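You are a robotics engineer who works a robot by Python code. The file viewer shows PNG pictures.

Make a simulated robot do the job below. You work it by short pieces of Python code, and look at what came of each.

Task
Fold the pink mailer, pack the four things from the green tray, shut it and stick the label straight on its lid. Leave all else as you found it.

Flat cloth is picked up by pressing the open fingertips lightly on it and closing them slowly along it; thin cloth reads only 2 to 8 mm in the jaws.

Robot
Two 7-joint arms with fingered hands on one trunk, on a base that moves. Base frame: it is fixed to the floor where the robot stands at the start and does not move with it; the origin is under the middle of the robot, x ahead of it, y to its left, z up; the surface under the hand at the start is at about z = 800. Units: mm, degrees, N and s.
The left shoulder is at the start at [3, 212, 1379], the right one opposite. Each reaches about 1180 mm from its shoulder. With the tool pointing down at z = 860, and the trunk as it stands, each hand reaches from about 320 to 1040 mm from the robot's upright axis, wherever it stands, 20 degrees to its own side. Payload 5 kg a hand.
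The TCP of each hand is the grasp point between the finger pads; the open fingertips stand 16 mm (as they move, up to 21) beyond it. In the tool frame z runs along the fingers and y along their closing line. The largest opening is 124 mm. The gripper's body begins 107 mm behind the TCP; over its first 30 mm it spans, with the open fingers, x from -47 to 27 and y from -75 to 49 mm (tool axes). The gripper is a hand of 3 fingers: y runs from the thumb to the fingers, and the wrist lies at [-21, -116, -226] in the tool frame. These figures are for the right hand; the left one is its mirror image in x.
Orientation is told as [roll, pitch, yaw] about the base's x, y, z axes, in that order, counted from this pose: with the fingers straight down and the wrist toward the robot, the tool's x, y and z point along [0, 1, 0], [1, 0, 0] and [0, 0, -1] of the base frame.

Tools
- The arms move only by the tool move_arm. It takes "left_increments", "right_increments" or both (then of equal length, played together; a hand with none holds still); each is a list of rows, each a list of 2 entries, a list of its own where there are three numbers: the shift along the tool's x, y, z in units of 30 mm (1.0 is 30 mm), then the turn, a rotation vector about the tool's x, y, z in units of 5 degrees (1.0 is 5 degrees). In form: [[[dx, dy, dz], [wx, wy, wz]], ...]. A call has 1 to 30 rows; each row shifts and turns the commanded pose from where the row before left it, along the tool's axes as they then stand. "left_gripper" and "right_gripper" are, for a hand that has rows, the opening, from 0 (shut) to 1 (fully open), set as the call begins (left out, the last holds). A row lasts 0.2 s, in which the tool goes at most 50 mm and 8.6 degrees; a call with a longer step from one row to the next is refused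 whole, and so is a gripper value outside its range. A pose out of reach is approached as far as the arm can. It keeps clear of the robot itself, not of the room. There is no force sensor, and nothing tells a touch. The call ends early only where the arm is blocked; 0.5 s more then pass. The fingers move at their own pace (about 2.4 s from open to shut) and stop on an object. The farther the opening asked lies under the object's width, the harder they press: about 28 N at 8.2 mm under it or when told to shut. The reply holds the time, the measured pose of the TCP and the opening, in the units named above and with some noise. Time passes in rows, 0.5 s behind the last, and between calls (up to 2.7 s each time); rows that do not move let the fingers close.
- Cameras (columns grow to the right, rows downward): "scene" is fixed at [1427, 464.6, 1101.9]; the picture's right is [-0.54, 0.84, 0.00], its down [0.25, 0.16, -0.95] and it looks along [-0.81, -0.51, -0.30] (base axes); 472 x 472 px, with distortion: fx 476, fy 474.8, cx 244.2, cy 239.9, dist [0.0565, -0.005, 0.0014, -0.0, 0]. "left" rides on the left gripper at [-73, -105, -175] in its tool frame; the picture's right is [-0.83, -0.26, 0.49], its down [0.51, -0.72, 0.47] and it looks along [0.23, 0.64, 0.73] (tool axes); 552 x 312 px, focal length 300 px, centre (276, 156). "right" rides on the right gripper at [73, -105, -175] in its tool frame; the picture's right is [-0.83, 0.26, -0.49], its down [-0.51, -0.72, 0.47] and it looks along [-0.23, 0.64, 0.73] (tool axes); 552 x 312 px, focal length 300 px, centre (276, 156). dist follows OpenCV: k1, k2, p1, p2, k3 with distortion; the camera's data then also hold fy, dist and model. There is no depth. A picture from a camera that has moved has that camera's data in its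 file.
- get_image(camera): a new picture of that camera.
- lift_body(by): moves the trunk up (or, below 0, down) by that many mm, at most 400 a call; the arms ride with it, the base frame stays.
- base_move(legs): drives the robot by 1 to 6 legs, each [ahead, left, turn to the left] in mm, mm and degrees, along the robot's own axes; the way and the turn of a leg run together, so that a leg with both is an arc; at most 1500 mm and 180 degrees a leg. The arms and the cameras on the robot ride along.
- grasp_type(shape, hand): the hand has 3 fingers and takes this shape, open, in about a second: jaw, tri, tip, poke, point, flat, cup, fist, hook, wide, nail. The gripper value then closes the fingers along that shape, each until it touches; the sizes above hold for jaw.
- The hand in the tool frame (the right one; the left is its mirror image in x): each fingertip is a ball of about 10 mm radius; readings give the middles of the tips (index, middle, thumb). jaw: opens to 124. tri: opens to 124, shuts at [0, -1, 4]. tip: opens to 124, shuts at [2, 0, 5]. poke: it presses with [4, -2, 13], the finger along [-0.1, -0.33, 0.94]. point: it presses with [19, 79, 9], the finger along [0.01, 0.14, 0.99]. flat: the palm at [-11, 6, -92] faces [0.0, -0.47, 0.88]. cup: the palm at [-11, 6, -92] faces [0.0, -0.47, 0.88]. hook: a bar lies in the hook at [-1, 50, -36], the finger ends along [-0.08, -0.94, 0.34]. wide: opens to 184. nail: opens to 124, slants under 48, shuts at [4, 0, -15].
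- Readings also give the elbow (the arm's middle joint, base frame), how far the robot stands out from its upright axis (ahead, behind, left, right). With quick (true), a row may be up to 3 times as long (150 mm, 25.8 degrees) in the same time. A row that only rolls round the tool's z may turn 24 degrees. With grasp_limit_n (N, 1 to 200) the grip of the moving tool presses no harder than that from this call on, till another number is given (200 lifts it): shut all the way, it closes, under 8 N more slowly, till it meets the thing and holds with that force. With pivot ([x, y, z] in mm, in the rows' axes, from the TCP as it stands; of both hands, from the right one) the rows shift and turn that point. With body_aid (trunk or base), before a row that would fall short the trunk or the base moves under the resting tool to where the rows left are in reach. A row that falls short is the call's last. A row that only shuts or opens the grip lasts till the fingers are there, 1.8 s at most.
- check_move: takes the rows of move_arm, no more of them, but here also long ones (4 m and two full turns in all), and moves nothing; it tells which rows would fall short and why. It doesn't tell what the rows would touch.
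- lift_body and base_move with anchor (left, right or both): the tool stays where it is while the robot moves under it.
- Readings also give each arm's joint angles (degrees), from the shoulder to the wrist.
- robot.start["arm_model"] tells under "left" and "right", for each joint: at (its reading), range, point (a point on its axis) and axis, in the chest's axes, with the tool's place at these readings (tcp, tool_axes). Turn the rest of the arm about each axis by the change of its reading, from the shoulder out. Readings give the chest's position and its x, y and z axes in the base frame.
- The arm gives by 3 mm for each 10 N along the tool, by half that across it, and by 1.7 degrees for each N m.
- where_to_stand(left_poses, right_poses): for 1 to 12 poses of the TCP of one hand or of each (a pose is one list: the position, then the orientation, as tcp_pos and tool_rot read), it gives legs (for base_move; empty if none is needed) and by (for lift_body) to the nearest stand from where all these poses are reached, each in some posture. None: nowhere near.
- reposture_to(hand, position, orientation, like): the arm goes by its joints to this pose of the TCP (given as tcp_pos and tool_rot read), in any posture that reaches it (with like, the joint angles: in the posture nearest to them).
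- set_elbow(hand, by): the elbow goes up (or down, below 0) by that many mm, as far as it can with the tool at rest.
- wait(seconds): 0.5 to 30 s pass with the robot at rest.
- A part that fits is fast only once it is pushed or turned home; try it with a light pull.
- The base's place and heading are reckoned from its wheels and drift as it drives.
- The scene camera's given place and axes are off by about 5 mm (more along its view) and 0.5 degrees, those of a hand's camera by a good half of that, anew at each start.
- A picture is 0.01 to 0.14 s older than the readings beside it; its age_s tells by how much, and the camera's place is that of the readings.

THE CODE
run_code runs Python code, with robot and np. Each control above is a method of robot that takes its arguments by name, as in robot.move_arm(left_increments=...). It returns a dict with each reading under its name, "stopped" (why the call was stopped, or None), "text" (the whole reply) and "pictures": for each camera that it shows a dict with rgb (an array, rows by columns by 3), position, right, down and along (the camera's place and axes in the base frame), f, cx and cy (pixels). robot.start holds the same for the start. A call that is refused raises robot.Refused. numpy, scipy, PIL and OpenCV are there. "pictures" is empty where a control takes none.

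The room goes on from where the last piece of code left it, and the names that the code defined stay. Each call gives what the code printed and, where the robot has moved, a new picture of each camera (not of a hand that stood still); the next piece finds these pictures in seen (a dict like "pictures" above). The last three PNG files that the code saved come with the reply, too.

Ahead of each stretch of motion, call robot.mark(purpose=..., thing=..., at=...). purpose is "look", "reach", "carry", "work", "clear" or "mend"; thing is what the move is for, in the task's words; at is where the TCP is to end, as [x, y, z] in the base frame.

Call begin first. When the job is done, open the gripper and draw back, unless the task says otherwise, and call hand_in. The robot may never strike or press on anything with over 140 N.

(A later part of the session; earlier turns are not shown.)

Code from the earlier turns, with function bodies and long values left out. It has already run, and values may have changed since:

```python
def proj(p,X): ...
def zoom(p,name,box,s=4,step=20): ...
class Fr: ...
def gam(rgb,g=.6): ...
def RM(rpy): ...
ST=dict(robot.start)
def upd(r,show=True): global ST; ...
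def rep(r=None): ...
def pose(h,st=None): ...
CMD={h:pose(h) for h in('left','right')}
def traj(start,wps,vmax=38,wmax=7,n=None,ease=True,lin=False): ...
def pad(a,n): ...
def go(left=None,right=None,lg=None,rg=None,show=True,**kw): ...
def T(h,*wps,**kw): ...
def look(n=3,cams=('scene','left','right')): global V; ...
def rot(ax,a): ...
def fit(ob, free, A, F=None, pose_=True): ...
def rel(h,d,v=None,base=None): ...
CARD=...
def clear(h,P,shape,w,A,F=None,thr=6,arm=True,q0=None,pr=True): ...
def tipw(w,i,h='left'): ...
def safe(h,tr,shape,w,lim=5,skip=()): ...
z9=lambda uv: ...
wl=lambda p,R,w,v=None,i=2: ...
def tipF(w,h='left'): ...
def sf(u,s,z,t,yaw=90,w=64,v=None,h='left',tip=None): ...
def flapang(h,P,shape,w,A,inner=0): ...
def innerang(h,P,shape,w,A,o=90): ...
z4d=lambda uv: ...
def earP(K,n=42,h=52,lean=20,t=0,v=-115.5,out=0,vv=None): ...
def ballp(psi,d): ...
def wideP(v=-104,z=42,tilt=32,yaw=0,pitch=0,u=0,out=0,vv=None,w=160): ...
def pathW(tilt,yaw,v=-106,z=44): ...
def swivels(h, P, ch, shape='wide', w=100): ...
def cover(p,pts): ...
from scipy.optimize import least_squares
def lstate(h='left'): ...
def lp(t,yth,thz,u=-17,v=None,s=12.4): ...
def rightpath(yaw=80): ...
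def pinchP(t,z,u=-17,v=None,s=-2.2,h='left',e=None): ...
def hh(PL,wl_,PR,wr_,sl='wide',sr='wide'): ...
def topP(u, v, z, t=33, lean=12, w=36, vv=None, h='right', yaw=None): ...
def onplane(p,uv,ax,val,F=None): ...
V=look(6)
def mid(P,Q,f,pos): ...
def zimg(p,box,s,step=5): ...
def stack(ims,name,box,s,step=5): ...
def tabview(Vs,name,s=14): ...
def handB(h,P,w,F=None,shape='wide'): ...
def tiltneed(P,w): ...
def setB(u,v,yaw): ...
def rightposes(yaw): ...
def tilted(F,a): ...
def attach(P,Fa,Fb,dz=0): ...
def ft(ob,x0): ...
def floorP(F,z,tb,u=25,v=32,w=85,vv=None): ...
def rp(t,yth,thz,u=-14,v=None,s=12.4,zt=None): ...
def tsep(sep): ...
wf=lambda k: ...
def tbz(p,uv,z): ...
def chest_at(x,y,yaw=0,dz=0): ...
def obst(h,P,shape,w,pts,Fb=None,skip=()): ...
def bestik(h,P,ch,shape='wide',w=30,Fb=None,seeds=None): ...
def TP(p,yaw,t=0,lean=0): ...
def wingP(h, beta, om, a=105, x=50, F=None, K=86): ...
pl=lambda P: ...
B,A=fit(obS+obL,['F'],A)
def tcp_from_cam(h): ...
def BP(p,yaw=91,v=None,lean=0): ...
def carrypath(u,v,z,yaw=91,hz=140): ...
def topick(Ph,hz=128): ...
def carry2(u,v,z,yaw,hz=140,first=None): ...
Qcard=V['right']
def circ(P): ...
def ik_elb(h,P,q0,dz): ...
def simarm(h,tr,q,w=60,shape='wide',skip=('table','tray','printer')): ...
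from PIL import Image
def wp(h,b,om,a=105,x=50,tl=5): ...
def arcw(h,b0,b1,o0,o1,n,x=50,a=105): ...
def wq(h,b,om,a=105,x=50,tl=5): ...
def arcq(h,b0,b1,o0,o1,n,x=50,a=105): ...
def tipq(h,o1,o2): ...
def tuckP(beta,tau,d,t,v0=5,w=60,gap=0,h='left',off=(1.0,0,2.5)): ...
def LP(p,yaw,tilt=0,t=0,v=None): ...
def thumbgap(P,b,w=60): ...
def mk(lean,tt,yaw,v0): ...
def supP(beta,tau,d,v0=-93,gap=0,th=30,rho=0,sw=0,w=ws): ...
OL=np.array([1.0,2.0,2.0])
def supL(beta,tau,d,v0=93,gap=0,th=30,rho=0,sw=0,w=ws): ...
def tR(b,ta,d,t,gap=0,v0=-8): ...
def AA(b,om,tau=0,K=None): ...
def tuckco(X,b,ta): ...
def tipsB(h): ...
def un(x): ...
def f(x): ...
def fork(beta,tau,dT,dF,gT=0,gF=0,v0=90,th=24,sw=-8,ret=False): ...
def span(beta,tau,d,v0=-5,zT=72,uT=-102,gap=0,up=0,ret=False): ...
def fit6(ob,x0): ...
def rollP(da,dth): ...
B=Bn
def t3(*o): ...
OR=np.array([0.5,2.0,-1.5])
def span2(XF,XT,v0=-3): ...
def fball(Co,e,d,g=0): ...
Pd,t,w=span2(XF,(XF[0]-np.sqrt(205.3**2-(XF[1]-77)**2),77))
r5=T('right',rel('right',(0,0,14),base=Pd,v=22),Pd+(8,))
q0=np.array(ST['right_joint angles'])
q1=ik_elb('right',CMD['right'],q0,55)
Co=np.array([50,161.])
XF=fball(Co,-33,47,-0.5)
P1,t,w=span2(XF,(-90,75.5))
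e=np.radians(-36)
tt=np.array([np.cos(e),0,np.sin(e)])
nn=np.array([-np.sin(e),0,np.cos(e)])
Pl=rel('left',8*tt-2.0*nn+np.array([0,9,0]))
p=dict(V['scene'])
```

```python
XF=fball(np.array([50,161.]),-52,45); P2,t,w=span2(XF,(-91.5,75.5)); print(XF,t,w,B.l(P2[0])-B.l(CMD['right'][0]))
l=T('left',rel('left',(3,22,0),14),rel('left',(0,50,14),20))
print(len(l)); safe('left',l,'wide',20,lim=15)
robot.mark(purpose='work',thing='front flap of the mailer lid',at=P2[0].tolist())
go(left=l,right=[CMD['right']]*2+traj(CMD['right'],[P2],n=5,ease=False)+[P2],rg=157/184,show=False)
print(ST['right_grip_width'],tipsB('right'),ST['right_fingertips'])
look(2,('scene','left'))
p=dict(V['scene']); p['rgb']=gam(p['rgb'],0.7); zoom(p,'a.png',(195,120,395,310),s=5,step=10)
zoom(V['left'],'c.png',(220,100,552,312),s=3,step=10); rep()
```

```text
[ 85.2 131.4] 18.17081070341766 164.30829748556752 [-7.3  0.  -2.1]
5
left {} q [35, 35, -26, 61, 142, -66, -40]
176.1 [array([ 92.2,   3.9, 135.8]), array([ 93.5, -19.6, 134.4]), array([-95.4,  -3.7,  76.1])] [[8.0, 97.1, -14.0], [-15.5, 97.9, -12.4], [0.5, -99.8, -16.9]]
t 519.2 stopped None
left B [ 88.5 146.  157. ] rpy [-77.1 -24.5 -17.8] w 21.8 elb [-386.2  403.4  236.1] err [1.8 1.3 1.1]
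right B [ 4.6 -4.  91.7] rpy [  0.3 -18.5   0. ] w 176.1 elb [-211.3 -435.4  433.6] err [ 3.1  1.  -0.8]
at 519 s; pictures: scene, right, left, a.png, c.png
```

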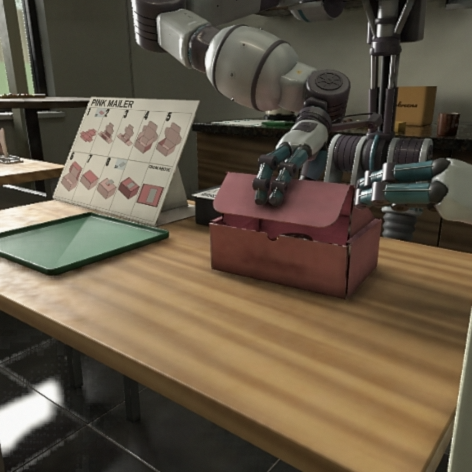

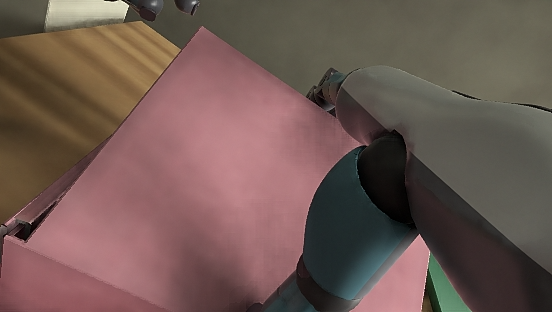

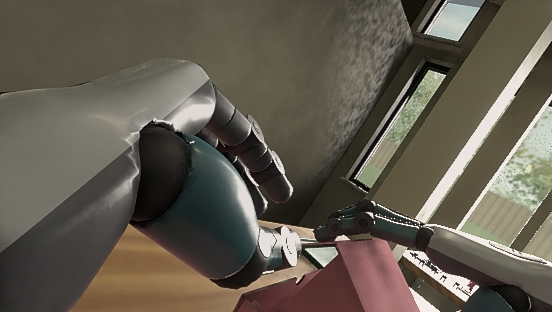

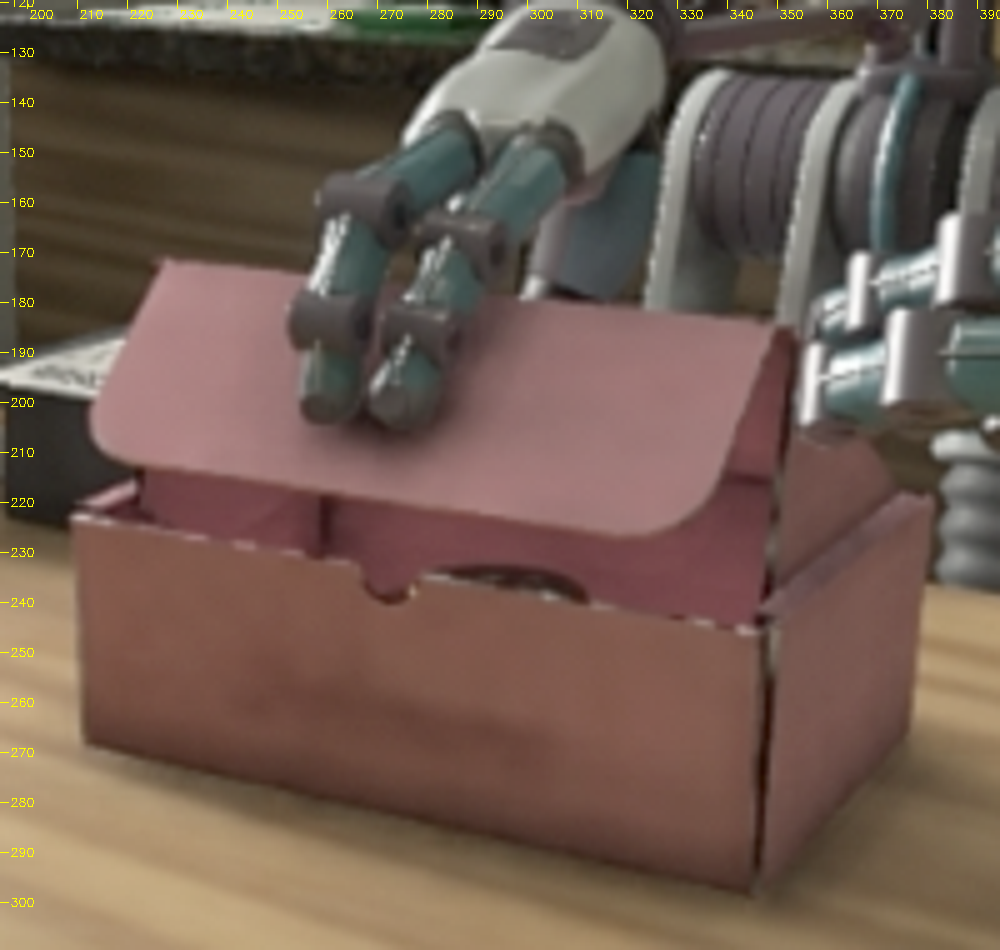

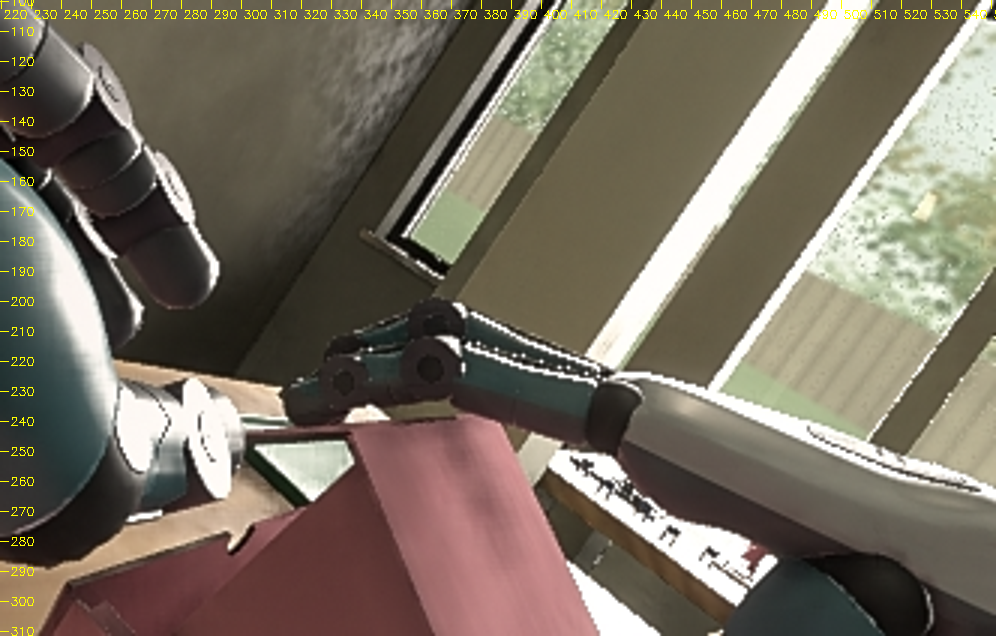

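```python
upd(robot.wait(seconds=1.5)); print(ST['right_fingertips'])
```

```text
t 520.7 stopped None
left B [ 88.5 146.  157. ] rpy [-77.1 -24.5 -17.8] w 21.8 elb [-386.2  403.4  236.1] err [1.8 1.3 1.1]
right B [ 4.5 -4.  91.6] rpy [  0.3 -18.5   0. ] w 176.0 elb [-211.3 -435.4  433.6] err [ 3.   1.  -0.9]
[[8.6, 95.9, -14.1], [-15.5, 97.9, -12.4], [0.5, -99.8, -16.9]]
at 521 s; pictures: scene
```

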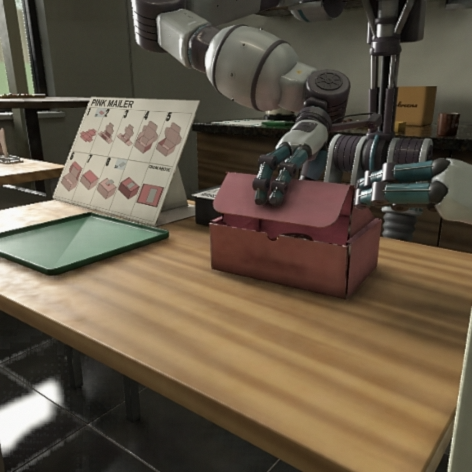

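```python
look(3)
p=dict(V['right']); p['rgb']=gam(p['rgb'],0.7); zoom(p,'a.png',(0,10,240,312),s=3,step=10)
p=dict(V['left']); p['rgb']=gam(p['rgb'],0.7); zoom(p,'b.png',(220,190,440,312),s=4,step=10)
print(t3((V['right'],(201.5,26)),(V['left'],(336.5,244))),t3((V['scene'],(227,171.5)),(V['left'],(385,240))),t3((V['scene'],(353,185.5)),(V['right'],(201.5,26))))
for uv in((25,241),(5,237)): print(uv,onplane(V['right'],uv,2,83,B))
```

```text
(array([ 51.6, 105.7, 158.9]), [1.6339707852750358, 1.3973990488448664]) (array([  46. , -102.2,  158.5]), [1.6147126832516234, 1.9917946516610907]) (array([ 48.9, 107.6, 160.2]), [1.8247312296079519, 4.306921517172462])
(25, 241) [-75.9 107.6  83. ]
(5, 237) [-77.6 114.2  83. ]
at 521 s; pictures: a.png, b.png
```

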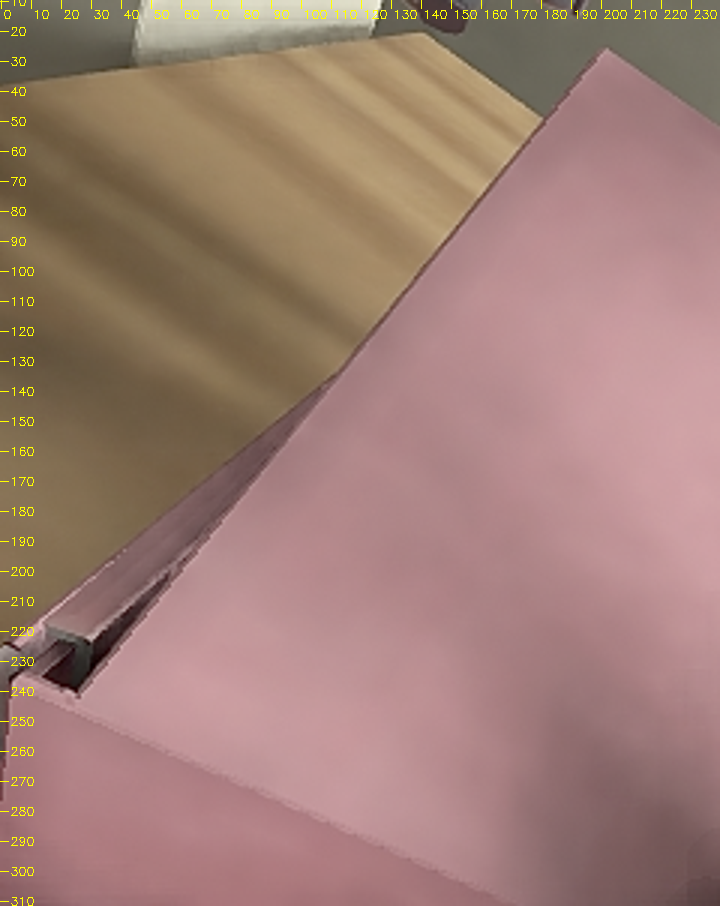

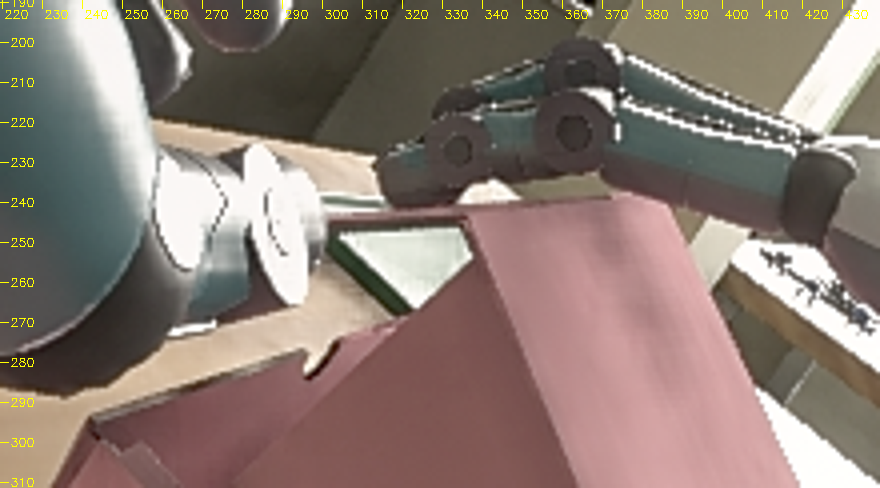

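```python
B0_=B
B=Fr(B.w([-1.5,1,0]),B.yaw-1.0)   # small shift seen in the pictures
Hh=np.array([-77.5,82.]); Lh=147.7
print(tipsB('right'),t3((V['right'],(201.5,26)),(V['left'],(336.5,244)))[0],t3((V['scene'],(227,171.5)),(V['left'],(385,240)))[0],onplane(V['right'],(25,241),2,83,B),onplane(V['right'],(160,308),2,83,B))
def LS(th,rho,sw=0): return B.R@rot((0,1,0),rho)@RM([0,-(90-th),-90-sw])
for th,rho,sw in((42,-10,0),(36,-10,-5),(36,0,-12),(45,0,-12)):
    Rl=LS(th,rho,sw); Pk=(B.w(np.array([-90.5,34,66])-OL*[1,1,.7])-Rl@tipw(22,1,'left'),Rl)
    l6=T('left',(B.w([20,172,150]),LS(26,40,-8)),(B.w([-85,165,110]),LS(34,8,sw)),rel('left',(-14,62,8),base=Pk),rel('left',(-8,8,0),base=Pk,v=25),Pk+(8,))
    print(th,rho,sw,len(l6),np.round(B.l(Pk[0])),min((hh(P,22,CMD['right'],176) for P in l6),key=lambda a:a[0])); q=simarm('left',l6,np.array(ST['left_joint angles']),w=22,skip=())
    clear('left',Pk,'wide',22,AA(31,89,71,90),thr=15,q0=q)
```

```text
[array([ 92.4,   5.2, 135.4]), array([ 95.3, -18.9, 134.3]), array([-93.9,  -6.3,  76. ])] [ 51.3 105.7 158.9] [  49.3 -102.4  158.5] [-76.2 105.3  83. ] [-78.7  42.8  83. ]
42 -10 0 16 [-105.   49.   49.] (18, np.str_('m2'), np.str_('t3'))
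left worst 13 ((34, 'table', 't2'), 0, 179, [13, 34, -18, 89, 121, -73, -103]) max e 0 q6 -84 end (177, [14, 33, -19, 88, 120, -73, -103])
K:m2 5,m3 2,t1 12,t2 12,t3 11 | lid:m2 5,m3 7 | eLR:t1 12,t2 14 | oL:t1 11,t2 15    q [14, 33, -19, 88, 120, -73, -103] e 0.0 elbTB [-627, 283, 177]
36 -10 -5 16 [-106.   46.   47.] (20, np.str_('m2'), np.str_('t3'))
left worst 13 ((23, 'table', 'wrist'), 0, 164, [10, 31, -15, 87, 125, -73, -107]) max e 0 q6 -78 end (162, [11, 30, -15, 87, 125, -72, -107])
K:m2 5,m3 2,t3 12 | lid:m2 5,m3 7    q [11, 30, -15, 87, 125, -72, -107] e 0.0 elbTB [-645, 262, 162]
36 0 -12 16 [-110.   44.   50.] (20, np.str_('m2'), np.str_('t3'))
left worst 13 ((27, 'table', 'wrist'), 0, 165, [6, 32, -14, 92, 125, -64, -97]) max e 0 q6 -74 end (163, [8, 31, -15, 91, 125, -63, -97])
K:m2 1,m3 2 | lid:m2 1,m3 3    q [8, 31, -15, 91, 125, -63, -97] e 0.0 elbTB [-672, 268, 164]
45 0 -12 15 [-110.   46.   53.] (13, np.str_('i1'), np.str_('t1'))
left worst 13 ((39, 'table', 't2'), 0, 184, [8, 36, -18, 97, 118, -58, -89]) max e 0 q6 -74 end (184, [9, 36, -18, 96, 117, -58, -89])
K:m2 1,m3 2 | lid:m2 1,m3 3    q [9, 36, -18, 96, 117, -58, -89] e 0.0 elbTB [-667, 300, 184]
at 521 s; pictures: none, as the robot has not moved
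```

```python
Rl=LS(41,-8,-5); Pk=(B.w(np.array([-91,35,66])-OL*[1,1,.7])-Rl@tipw(22,1,'left'),Rl)
l6=T('left',(B.w([20,172,150]),LS(26,40,-8)),(B.w([-85,165,110]),LS(34,8,-5)),rel('left',(-14,62,8),base=Pk),rel('left',(-8,8,0),base=Pk,v=25),Pk+(7,))
for P in l6: clear('left',P,'wide',22,AA(31,89,71,90),thr=10,arm=False)
print(min((hh(P,22,CMD['right'],176) for P in l6),key=lambda a:a[0])); safe('left',l6,'wide',22,lim=15)
robot.mark(purpose='reach',thing='back wall of the mailer, to steady it',at=Pk[0].tolist())
go(left=l6)
print(tipsB('left'),tipsB('right'))
look(2)
p=dict(V['scene']); p['rgb']=gam(p['rgb'],0.7); zoom(p,'a.png',(195,120,395,310),s=5,step=10)
p=dict(V['left']); p['rgb']=gam(p['rgb'],0.7); zoom(p,'b.png',(180,100,400,312),s=4,step=10)
```

```text
K:m3 10    
K:m2 7,m3 5 | lid:m2 7,m3 9    
K:m2 4,m3 3 | lid:m2 4,m3 6    
(19, np.str_('m2'), np.str_('t3'))
left {} q [11, 33, -17, 90, 121, -68, -101]
t 525.1 stopped None
left B [-104.8   49.7   49.9] rpy [ 13.  -48.9 -94.8] w 21.8 elb [-541.1  392.4  173.5] err [2.1 1.7 0.6]
right B [ 4.9 -5.9 92.2] rpy [  0.2 -18.5   1. ] w 175.4 elb [-202.9 -441.4  434.2] err [ 1.8  0.  -0.3]
[array([-114.2,   32.8,   59.9]), array([-90.6,  33.8,  63.7]), array([-103.3,   61.5,   32.4])] [array([ 91.2,   4.2, 136. ]), array([ 94.1, -19.8, 135. ]), array([-94.2,  -7.8,  76.8])]
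at 525 s; pictures: scene, left, a.png, b.png
```

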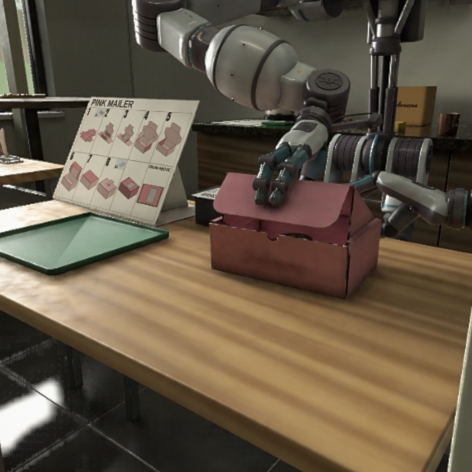

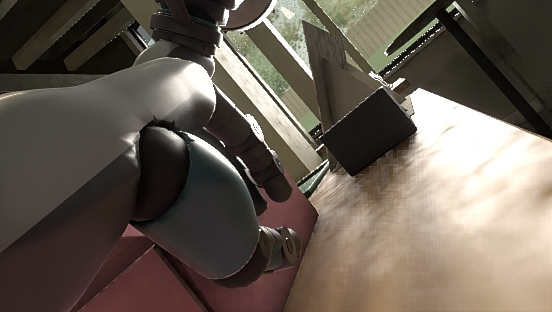

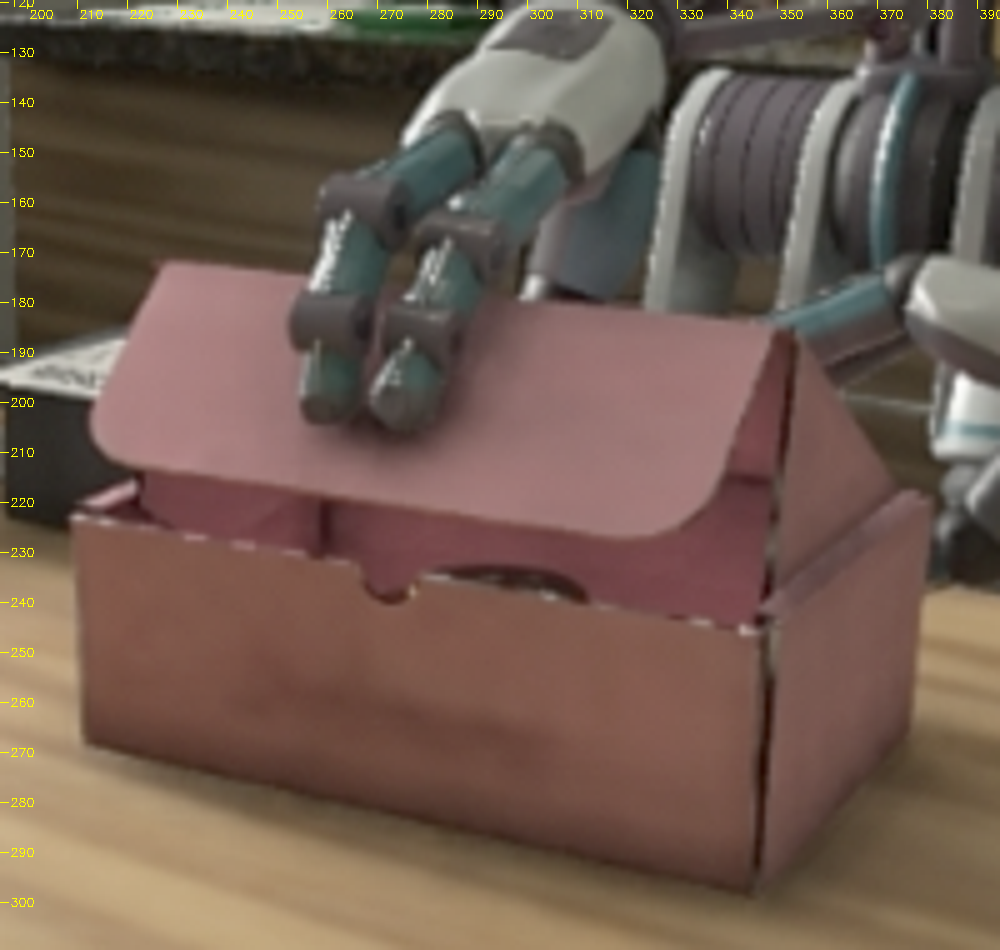

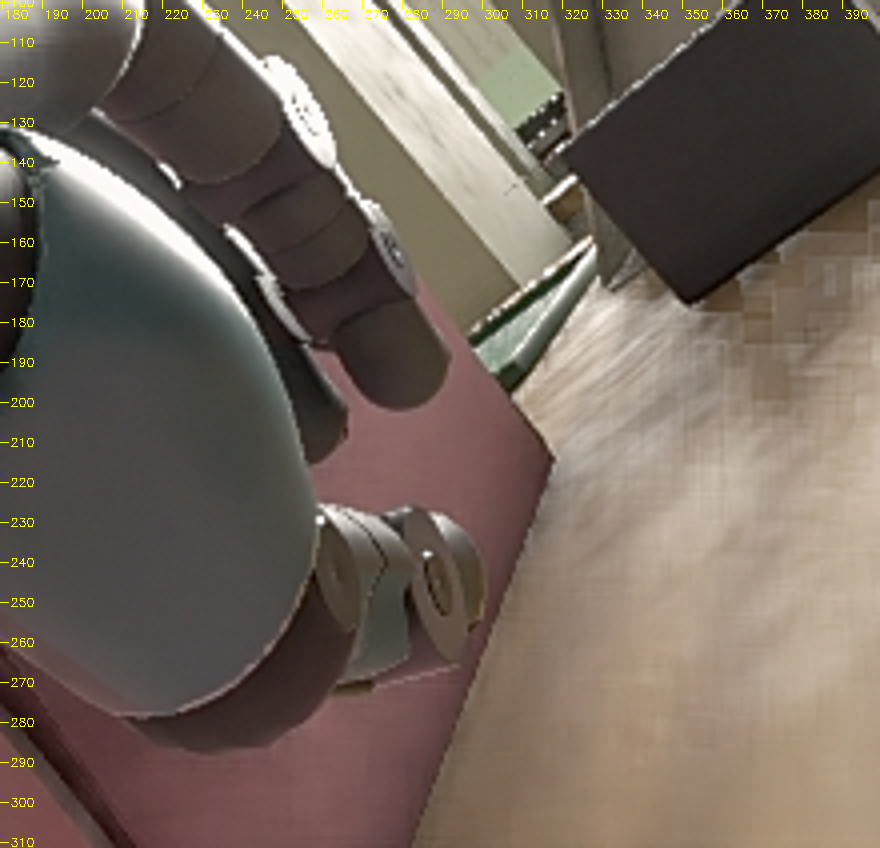

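```python
def Cof(b): b=np.radians(b); return Hh+Lh*np.array([np.cos(b),np.sin(b)])
tF=(np.array(ST['right_fingertips'][0])+np.array(ST['right_fingertips'][1]))/2; print(tF)
ER=np.array([1.8,0,-0.3])
def fP(b,e,d,t,g=0,v0=-7):
    X=fball(Cof(b),e,d,g); R=B.R@RM([0,-t,0]); return (B.w(np.array([X[0],v0,X[1]])-ER)-R@tF,R)
print(fball(Cof(31.2),-39.7,49),B.l(fP(31.2,-39.7,49,18.5)[0]),B.l(CMD['right'][0]))
SC=[(31.3,-43,49,15.5),(31.5,-49,48.5,10.5),(32,-56,48,4.5),(32,-63,47.5,-1.5),(31.7,-69,47,-6.5),(31.2,-74,47,-10),(31,-76,47,-11)]
r=[fP(*s) for s in SC]
print([hh(CMD['left'],22,P,174)[0] for P in r]); simarm('right',r,np.array(ST['right_joint angles']),w=174)
robot.mark(purpose='work',thing='front flap of the mailer lid',at=r[-1][0].tolist())
go(right=r,rg=170/184)
print(tipsB('left'),tipsB('right'),ST['right_fingertips'])
look(3)
p=dict(V['scene']); p['rgb']=gam(p['rgb'],0.7); zoom(p,'a.png',(195,120,395,310),s=5,step=10)
```

```text
[ -3.5  96.9 -13.2]
[ 92.6 134.5] [ 3.1 -3.5 91.5] [ 3.1 -5.9 92.5]
[16, 17, 21, 25, 31, 35, 37]
right worst 0 ((75, 'card', 'forearm'), 0, 438, [80, 22, -110, 108, 13, -79, 106]) max e 0 q6 -79 end (476, [84, 23, -102, 104, 48, -74, 89])
t 526.8 stopped None
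left B [-105.6   48.4   50.6] rpy [ 13.2 -48.9 -95. ] w 21.9 elb [-541.1  392.4  173.5] err [1.2 0.4 1.3]
right B [-27.8  -4.1 120.2] rpy [-0.1 10.4 -0.2] w 173.7 elb [-193.2 -447.7  477. ] err [ 1.9 -0.5 -0.3]
[array([-115.1,   31.6,   60.6]), array([-91.5,  32.5,  64.4]), array([-104.1,   60.2,   33.1])] [array([ 68.4,   3.6, 115.9]), array([ 68.4, -19.9, 115.7]), array([-118.9,   -3.4,  151.4])] [[7.9, 95.4, -13.2], [-15.6, 95.5, -12.9], [0.4, -95.2, -14.2]]
at 527 s; pictures: scene, right, a.png
```

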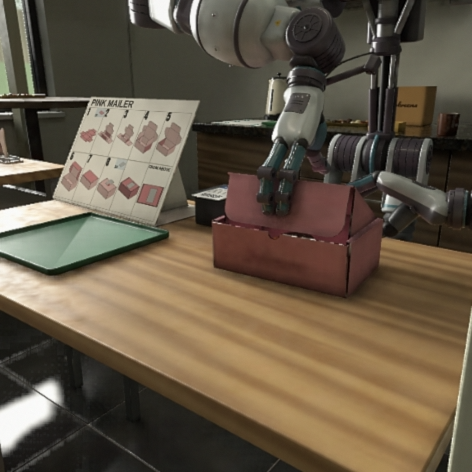

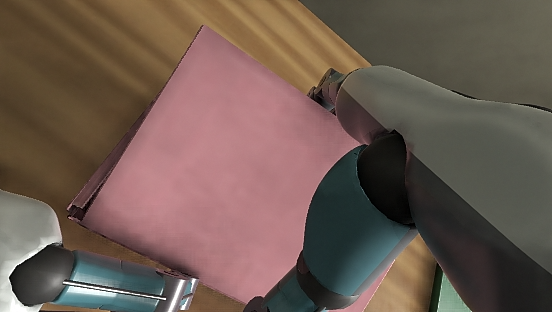

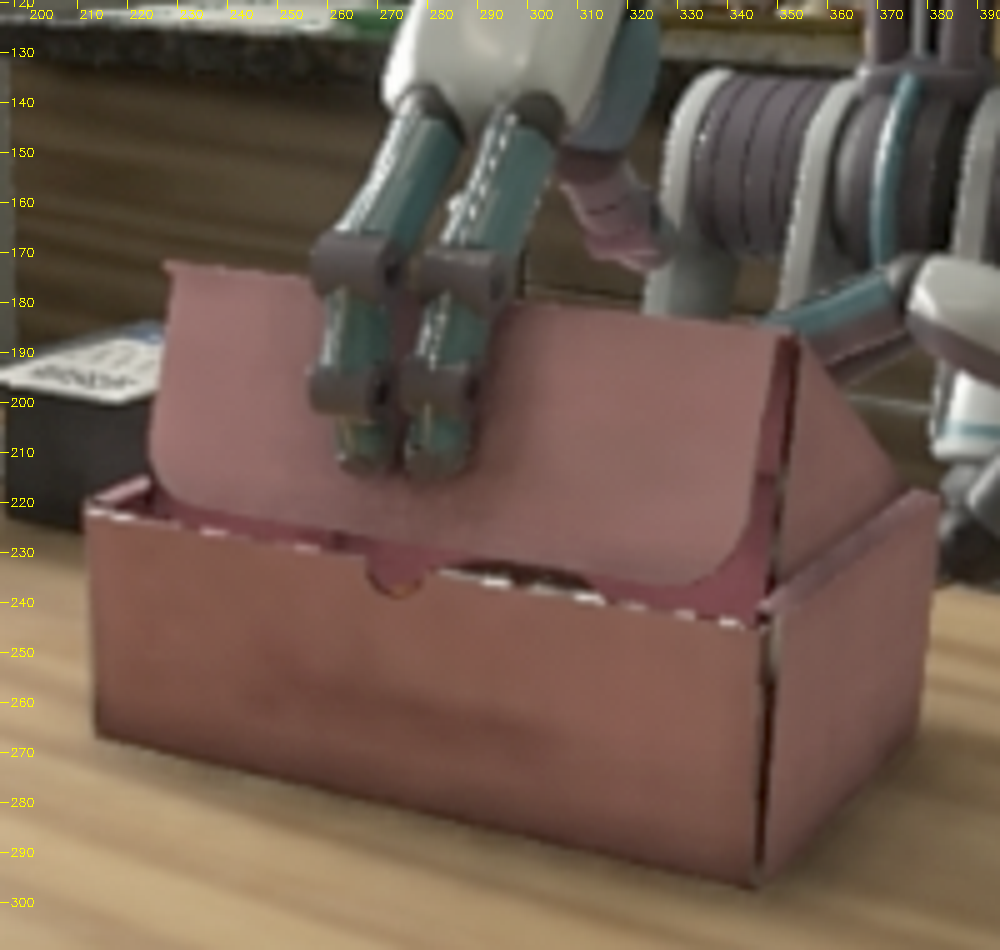

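```python
S_=V['scene']
print('crease L',t3((S_,(353.5,185.5)),(V['right'],(202.5,25.5))))
ob=[(S_,'base',(78,-118,-1),(213.5,267)),(S_,'base',(78,119,-1),(346.5,297)),(S_,'base',(-78,119,-1),(378,265.5)),(S_,'F',(159.5,-114.5),(211.5,222)),(S_,'F',(159.5,114.5),(345,245))]
Bn,An=fit(ob,[],A); print(B.l(Bn.c),Bn.yaw-B.yaw)
for uv,v in(((349.7,187),102),((344,222),102),((229,173.5),-102),((224.3,207),-102),((345,245),114),((211.5,222),-114),((285,228.3),0)): print(uv,onplane(S_,uv,1,v+B.l(Bn.c)[1],B))
print(onplane(V['right'],(79,222),2,83,B),onplane(V['right'],(240,302),2,83,B))
```

```text
crease L (array([ 45.3, 108.1, 159.2]), [1.1416054362876185, 2.684912782363795])
fit [735.7 133.5 803.1] 1.12 {} res [-0.6 -0.3 -0.5  0.6 -0.2 -0.4  0.7 -0.1  0.6  0.1]
[-0.1  3.4  0. ] -0.6391130587298279
(349.7, 187) [ 48.3 105.4 157.1]
(344, 222) [ 62.5 105.4 108.5]
(229, 173.5) [ 49.3 -98.6 158.2]
(224.3, 207) [ 64.6 -98.6 104.9]
(345, 245) [ 87.2 117.4  82.7]
(211.5, 222) [  85.  -110.6   82.4]
(285, 228.3) [44.5  3.4 78.8]
[-80.7 108.9  83. ] [-84.  -11.9  83. ]
at 527 s; pictures: none, as the robot has not moved
```

```python
tF=(np.array(ST['right_fingertips'][0])+np.array(ST['right_fingertips'][1]))/2
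def fX(X,t,v0=-7,v=None):
    R=B.R@RM([0,-t,0]); return (B.w(np.array([X[0],v0,X[1]])-ER)-R@tF,R,v)
H2=np.array([-83,82.]); X0=np.array([68.4,115.8]); r0=np.linalg.norm(X0-H2); a0=np.arctan2(*(X0-H2)[::-1])
arc=lambda da:H2+r0*np.array([np.cos(a0-np.radians(da)),np.sin(a0-np.radians(da))])
r=[fX(arc(da),t)[:2] for da,t in((1.2,-11.5),(3.5,-12.5),(6,-13.5),(7.6,-14),(8.2,-14))]
print(arc(8.2))
robot.mark(purpose='work',thing='lid of the mailer',at=r[-1][0].tolist())
go(right=r)
print(tipsB('right'))
look(2,('scene',))
p=dict(V['scene']); p['rgb']=gam(p['rgb'],0.7); zoom(p,'a.png',(195,120,395,310),s=5,step=10)
```

```text
[71.7 93.9]
t 528.3 stopped None
left B [-105.5   48.3   50.4] rpy [ 13.2 -48.9 -94.8] w 22.5 elb [-541.1  392.4  173.5] err [1.4 0.3 1.1]
right B [-24.   -3.9 103.4] rpy [ 0.1 13.5  0. ] w 171.4 elb [-191.3 -435.8  472.4] err [ 1.9 -0.8 -1.2]
[array([72.3,  3.6, 94.2]), array([ 71.2, -19.7,  92.5]), array([-113.1,   -4.3,  138.6])]
at 528 s; pictures: scene, right, a.png
```

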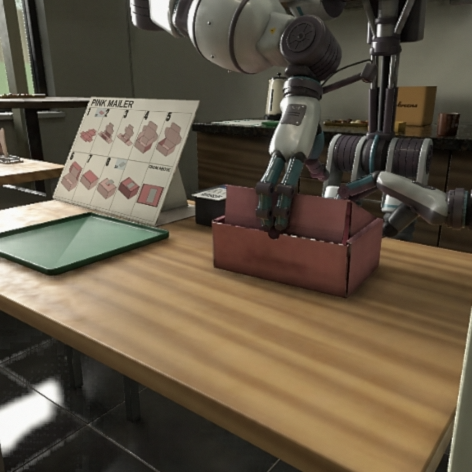

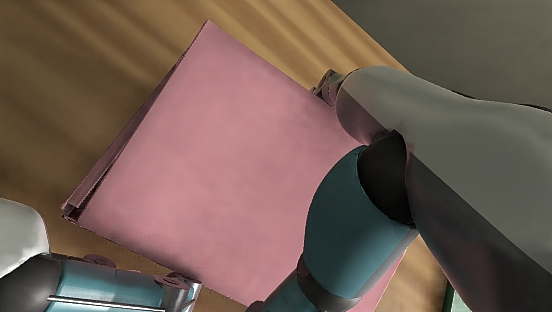

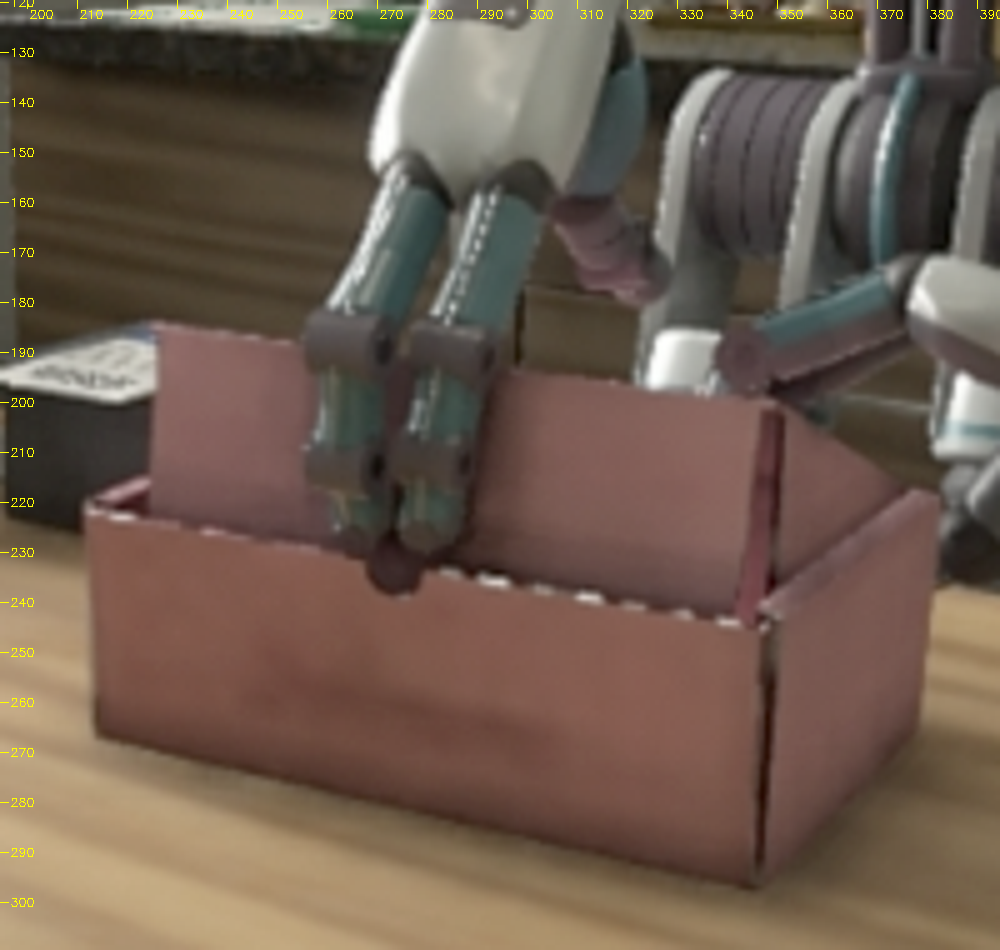

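```python
B=Bn
def camat(h,P,ref):
    p0,R0=pose(h); Q=P[1]@R0.T; d=dict(ref)
    d['position']=P[0]+Q@(np.array(ref['position'])-p0)
    for k in('right','down','along'): d[k]=Q@np.array(ref[k])
    return d
look(1,('left',)); refL=V['left']
cs=[B.w([a,b,83]) for a,b in((-82,107),(70,107),(70,-107),(-82,-107))]
for p,yaw,t in(((-45,235,200),-55,0),((-60,215,180),-50,0),((-70,200,170),-45,0),((-50,200,180),-60,5),((-40,190,170),-55,0),((-20,200,180),-55,0)):
    P=LP(p,yaw,0,t); c=camat('left',P,refL); print(p,yaw,t,[np.round(proj(c,X)).astype(int).tolist() for X in cs])
```

```text
(-45, 235, 200) -55 0 [[388, 139], [272, 143], [306, 30], [406, 4]]
(-60, 215, 180) -50 0 [[376, 149], [259, 142], [307, 23], [412, 0]]
(-70, 200, 170) -45 0 [[367, 158], [254, 140], [314, 17], [424, 0]]
(-50, 200, 180) -60 5 [[372, 166], [253, 176], [287, 62], [382, 31]]
(-40, 190, 170) -55 0 [[381, 164], [254, 163], [294, 36], [402, 7]]
(-20, 200, 180) -55 0 [[407, 160], [273, 159], [311, 33], [422, 4]]
at 528 s; pictures: none, as the robot has not moved
```

```python
tF=(np.array(ST['right_fingertips'][0])+np.array(ST['right_fingertips'][1]))/2
H2=np.array([-83,83.])
def lidX(b,a=124,g=0): b=np.radians(b); return H2+a*np.array([np.cos(b),np.sin(b)])+(9.5+g)*np.array([-np.sin(b),np.cos(b)])
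print(B.l(pose('right')[0]+pose('right')[1]@tF),lidX(22),lidX(0))
r=T('right',fX((81,95.5),-14,-10,6),fX((90,101),-14,-10,10),fX((86,140),-14,-8,28),fX((62,168),-14,-5,28),fX(lidX(22,124,14),-14,-3,22),fX(lidX(22,124,1),-14,-3,10))
n1=len(r)
r+=[fX(lidX(b,124),-14,-3)[:2] for b in(19.5,16,12,8,4.5,2,0.5,-0.3)]
Lst=LP((-30,205,185),-58,0,5)
l=[CMD['left']]*4+T('left',rel('left',(-14,40,8),20),(B.w([-112,150,110]),LS(55,-4,-10)),Lst)
print(len(r),len(l)); n=max(len(l),len(r)); print(min((hh(a,22,b,171) for a,b in zip(pad(l,n),pad(r,n))),key=lambda a:a[0]))
for P in l[4:]: clear('left',P,'wide',22,AA(22,89,97,87),thr=10,arm=False)
for P in r[2:n1]: clear('right',P,'wide',171,AA(22,89,95,87),thr=6,arm=False)
simarm('right',r,np.array(ST['right_joint angles']),w=171); simarm('left',l,np.array(ST['left_joint angles']),w=22,skip=())
```

```text
[ 72.  -10.6  93.4] [ 28.4 138.3] [41.  92.5]
18 15
(30, np.str_('i1'), np.str_('t3'))
K:m2 6,m3 5 | lid:m2 6,m3 8    
    
    
    
    
    
    
    
    
    
    
tuck:i3 4,m3 4    
    
    
    
    
    
    
lid:i3 3,m3 3    
right worst 17 ((123, 'card', 'forearm'), 0, 469, [84, 22, -104, 105, 50, -75, 91]) max e 0 q6 -79 end (469, [84, 22, -104, 105, 50, -75, 91])
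left worst 0 ((33, 'table', 't2'), 0, 171, [11, 32, -16, 90, 120, -69, -101]) max e 0 q6 -70 end (331, [29, 56, -24, 108, 81, -64, -30])
at 528 s; pictures: none, as the robot has not moved
```

```python
robot.mark(purpose='work',thing='lid of the mailer',at=r[-1][0].tolist())
go(left=l,right=r)
print(tipsB('right'))
look(3)
p=dict(V['scene']); p['rgb']=gam(p['rgb'],0.7); zoom(p,'a.png',(195,150,395,310),s=5,step=10)
p=dict(V['left']); p['rgb']=gam(p['rgb'],0.8); zoom(p,'b.png',(240,10,440,210),s=5,step=10)
```

```text
t 533.2 stopped None
left B [-27.7 207.1 187.6] rpy [  0.3  -5.2 -58. ] w 22.4 elb [-476.9  531.1  345.1] err [2.3 2.1 2.6]
right B [-54.2   1.7 100.4] rpy [-0.1 13.3 -0. ] w 170.2 elb [-185.1 -438.4  464.7] err [ 2.3  0.6 -2.6]
[array([40.3,  9.3, 91.4]), array([ 41.1, -14.1,  89.9]), array([-145.1,    1.6,  135.9])]
at 533 s; pictures: scene, right, left, a.png, b.png
```

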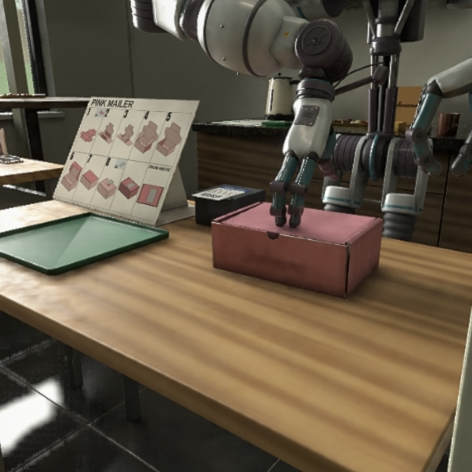

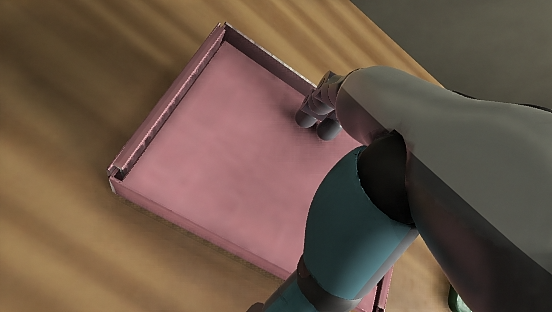

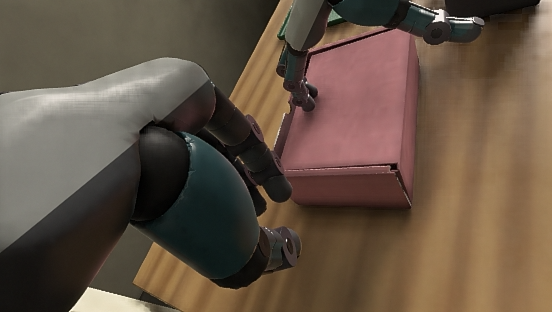

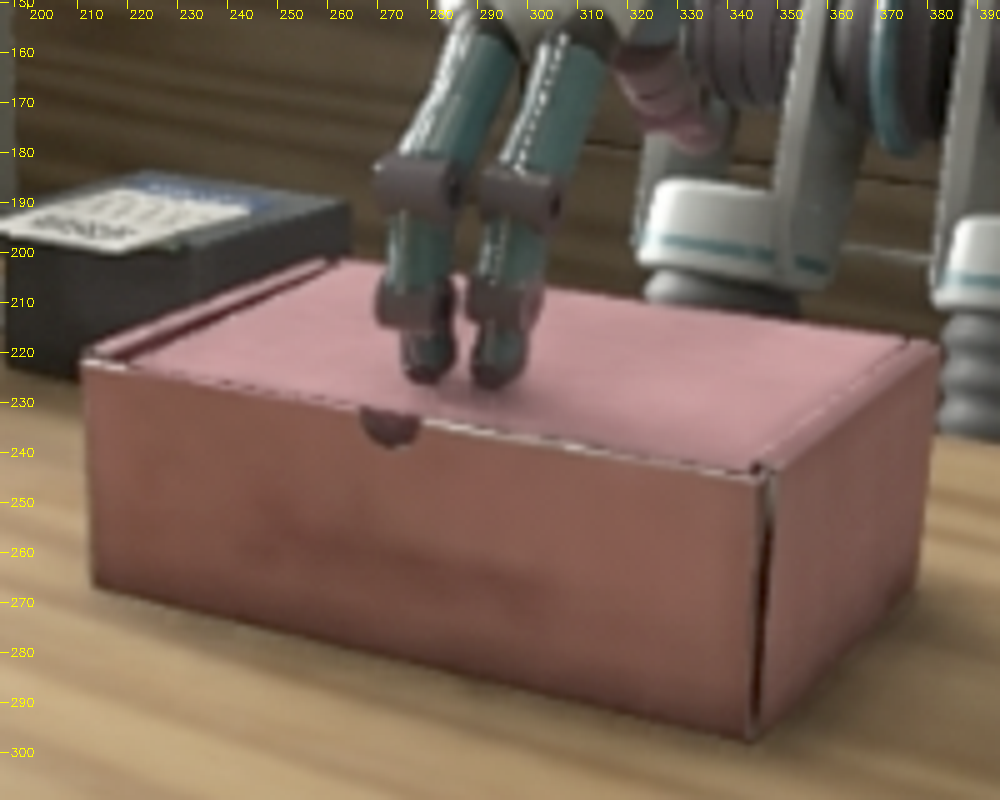

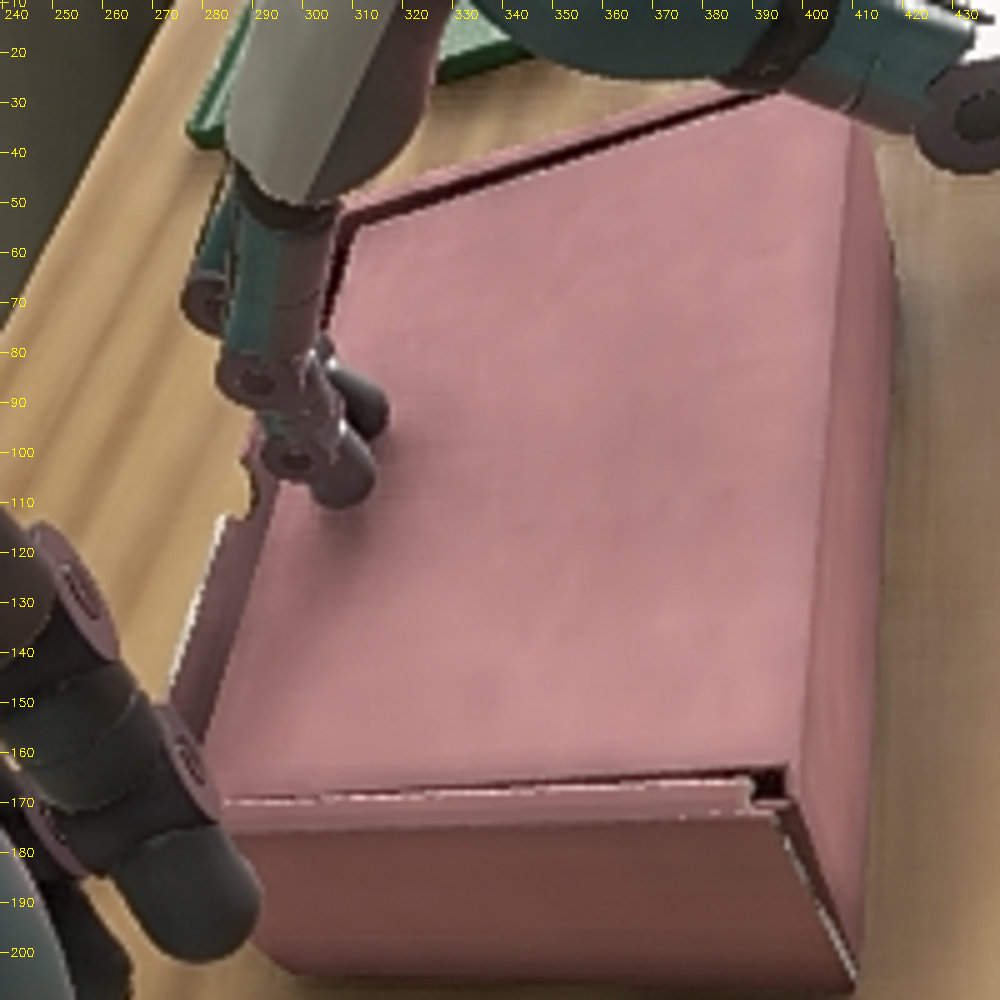

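```python
print(type(Qcard), Qcard.keys() if hasattr(Qcard,'keys') else np.shape(Qcard))
im=Qcard['rgb'] if hasattr(Qcard,'keys') else Qcard
Image.fromarray(gam(im,0.8)).resize((1104,624),Image.LANCZOS).save('a.png')
look(6,('scene',)); p=dict(V['scene']); zoom(p,'b.png',(50,90,205,230),s=7,step=10)
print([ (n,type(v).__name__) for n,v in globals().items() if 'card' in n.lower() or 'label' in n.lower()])
print(CARD)
```

```text
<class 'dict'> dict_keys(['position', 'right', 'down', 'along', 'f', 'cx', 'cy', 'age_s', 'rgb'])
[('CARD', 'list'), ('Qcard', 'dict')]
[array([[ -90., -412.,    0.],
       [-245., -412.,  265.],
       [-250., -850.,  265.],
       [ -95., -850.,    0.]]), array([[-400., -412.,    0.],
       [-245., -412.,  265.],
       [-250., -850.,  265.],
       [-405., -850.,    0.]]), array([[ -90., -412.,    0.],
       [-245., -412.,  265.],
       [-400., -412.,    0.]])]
at 533 s; pictures: a.png, b.png
```

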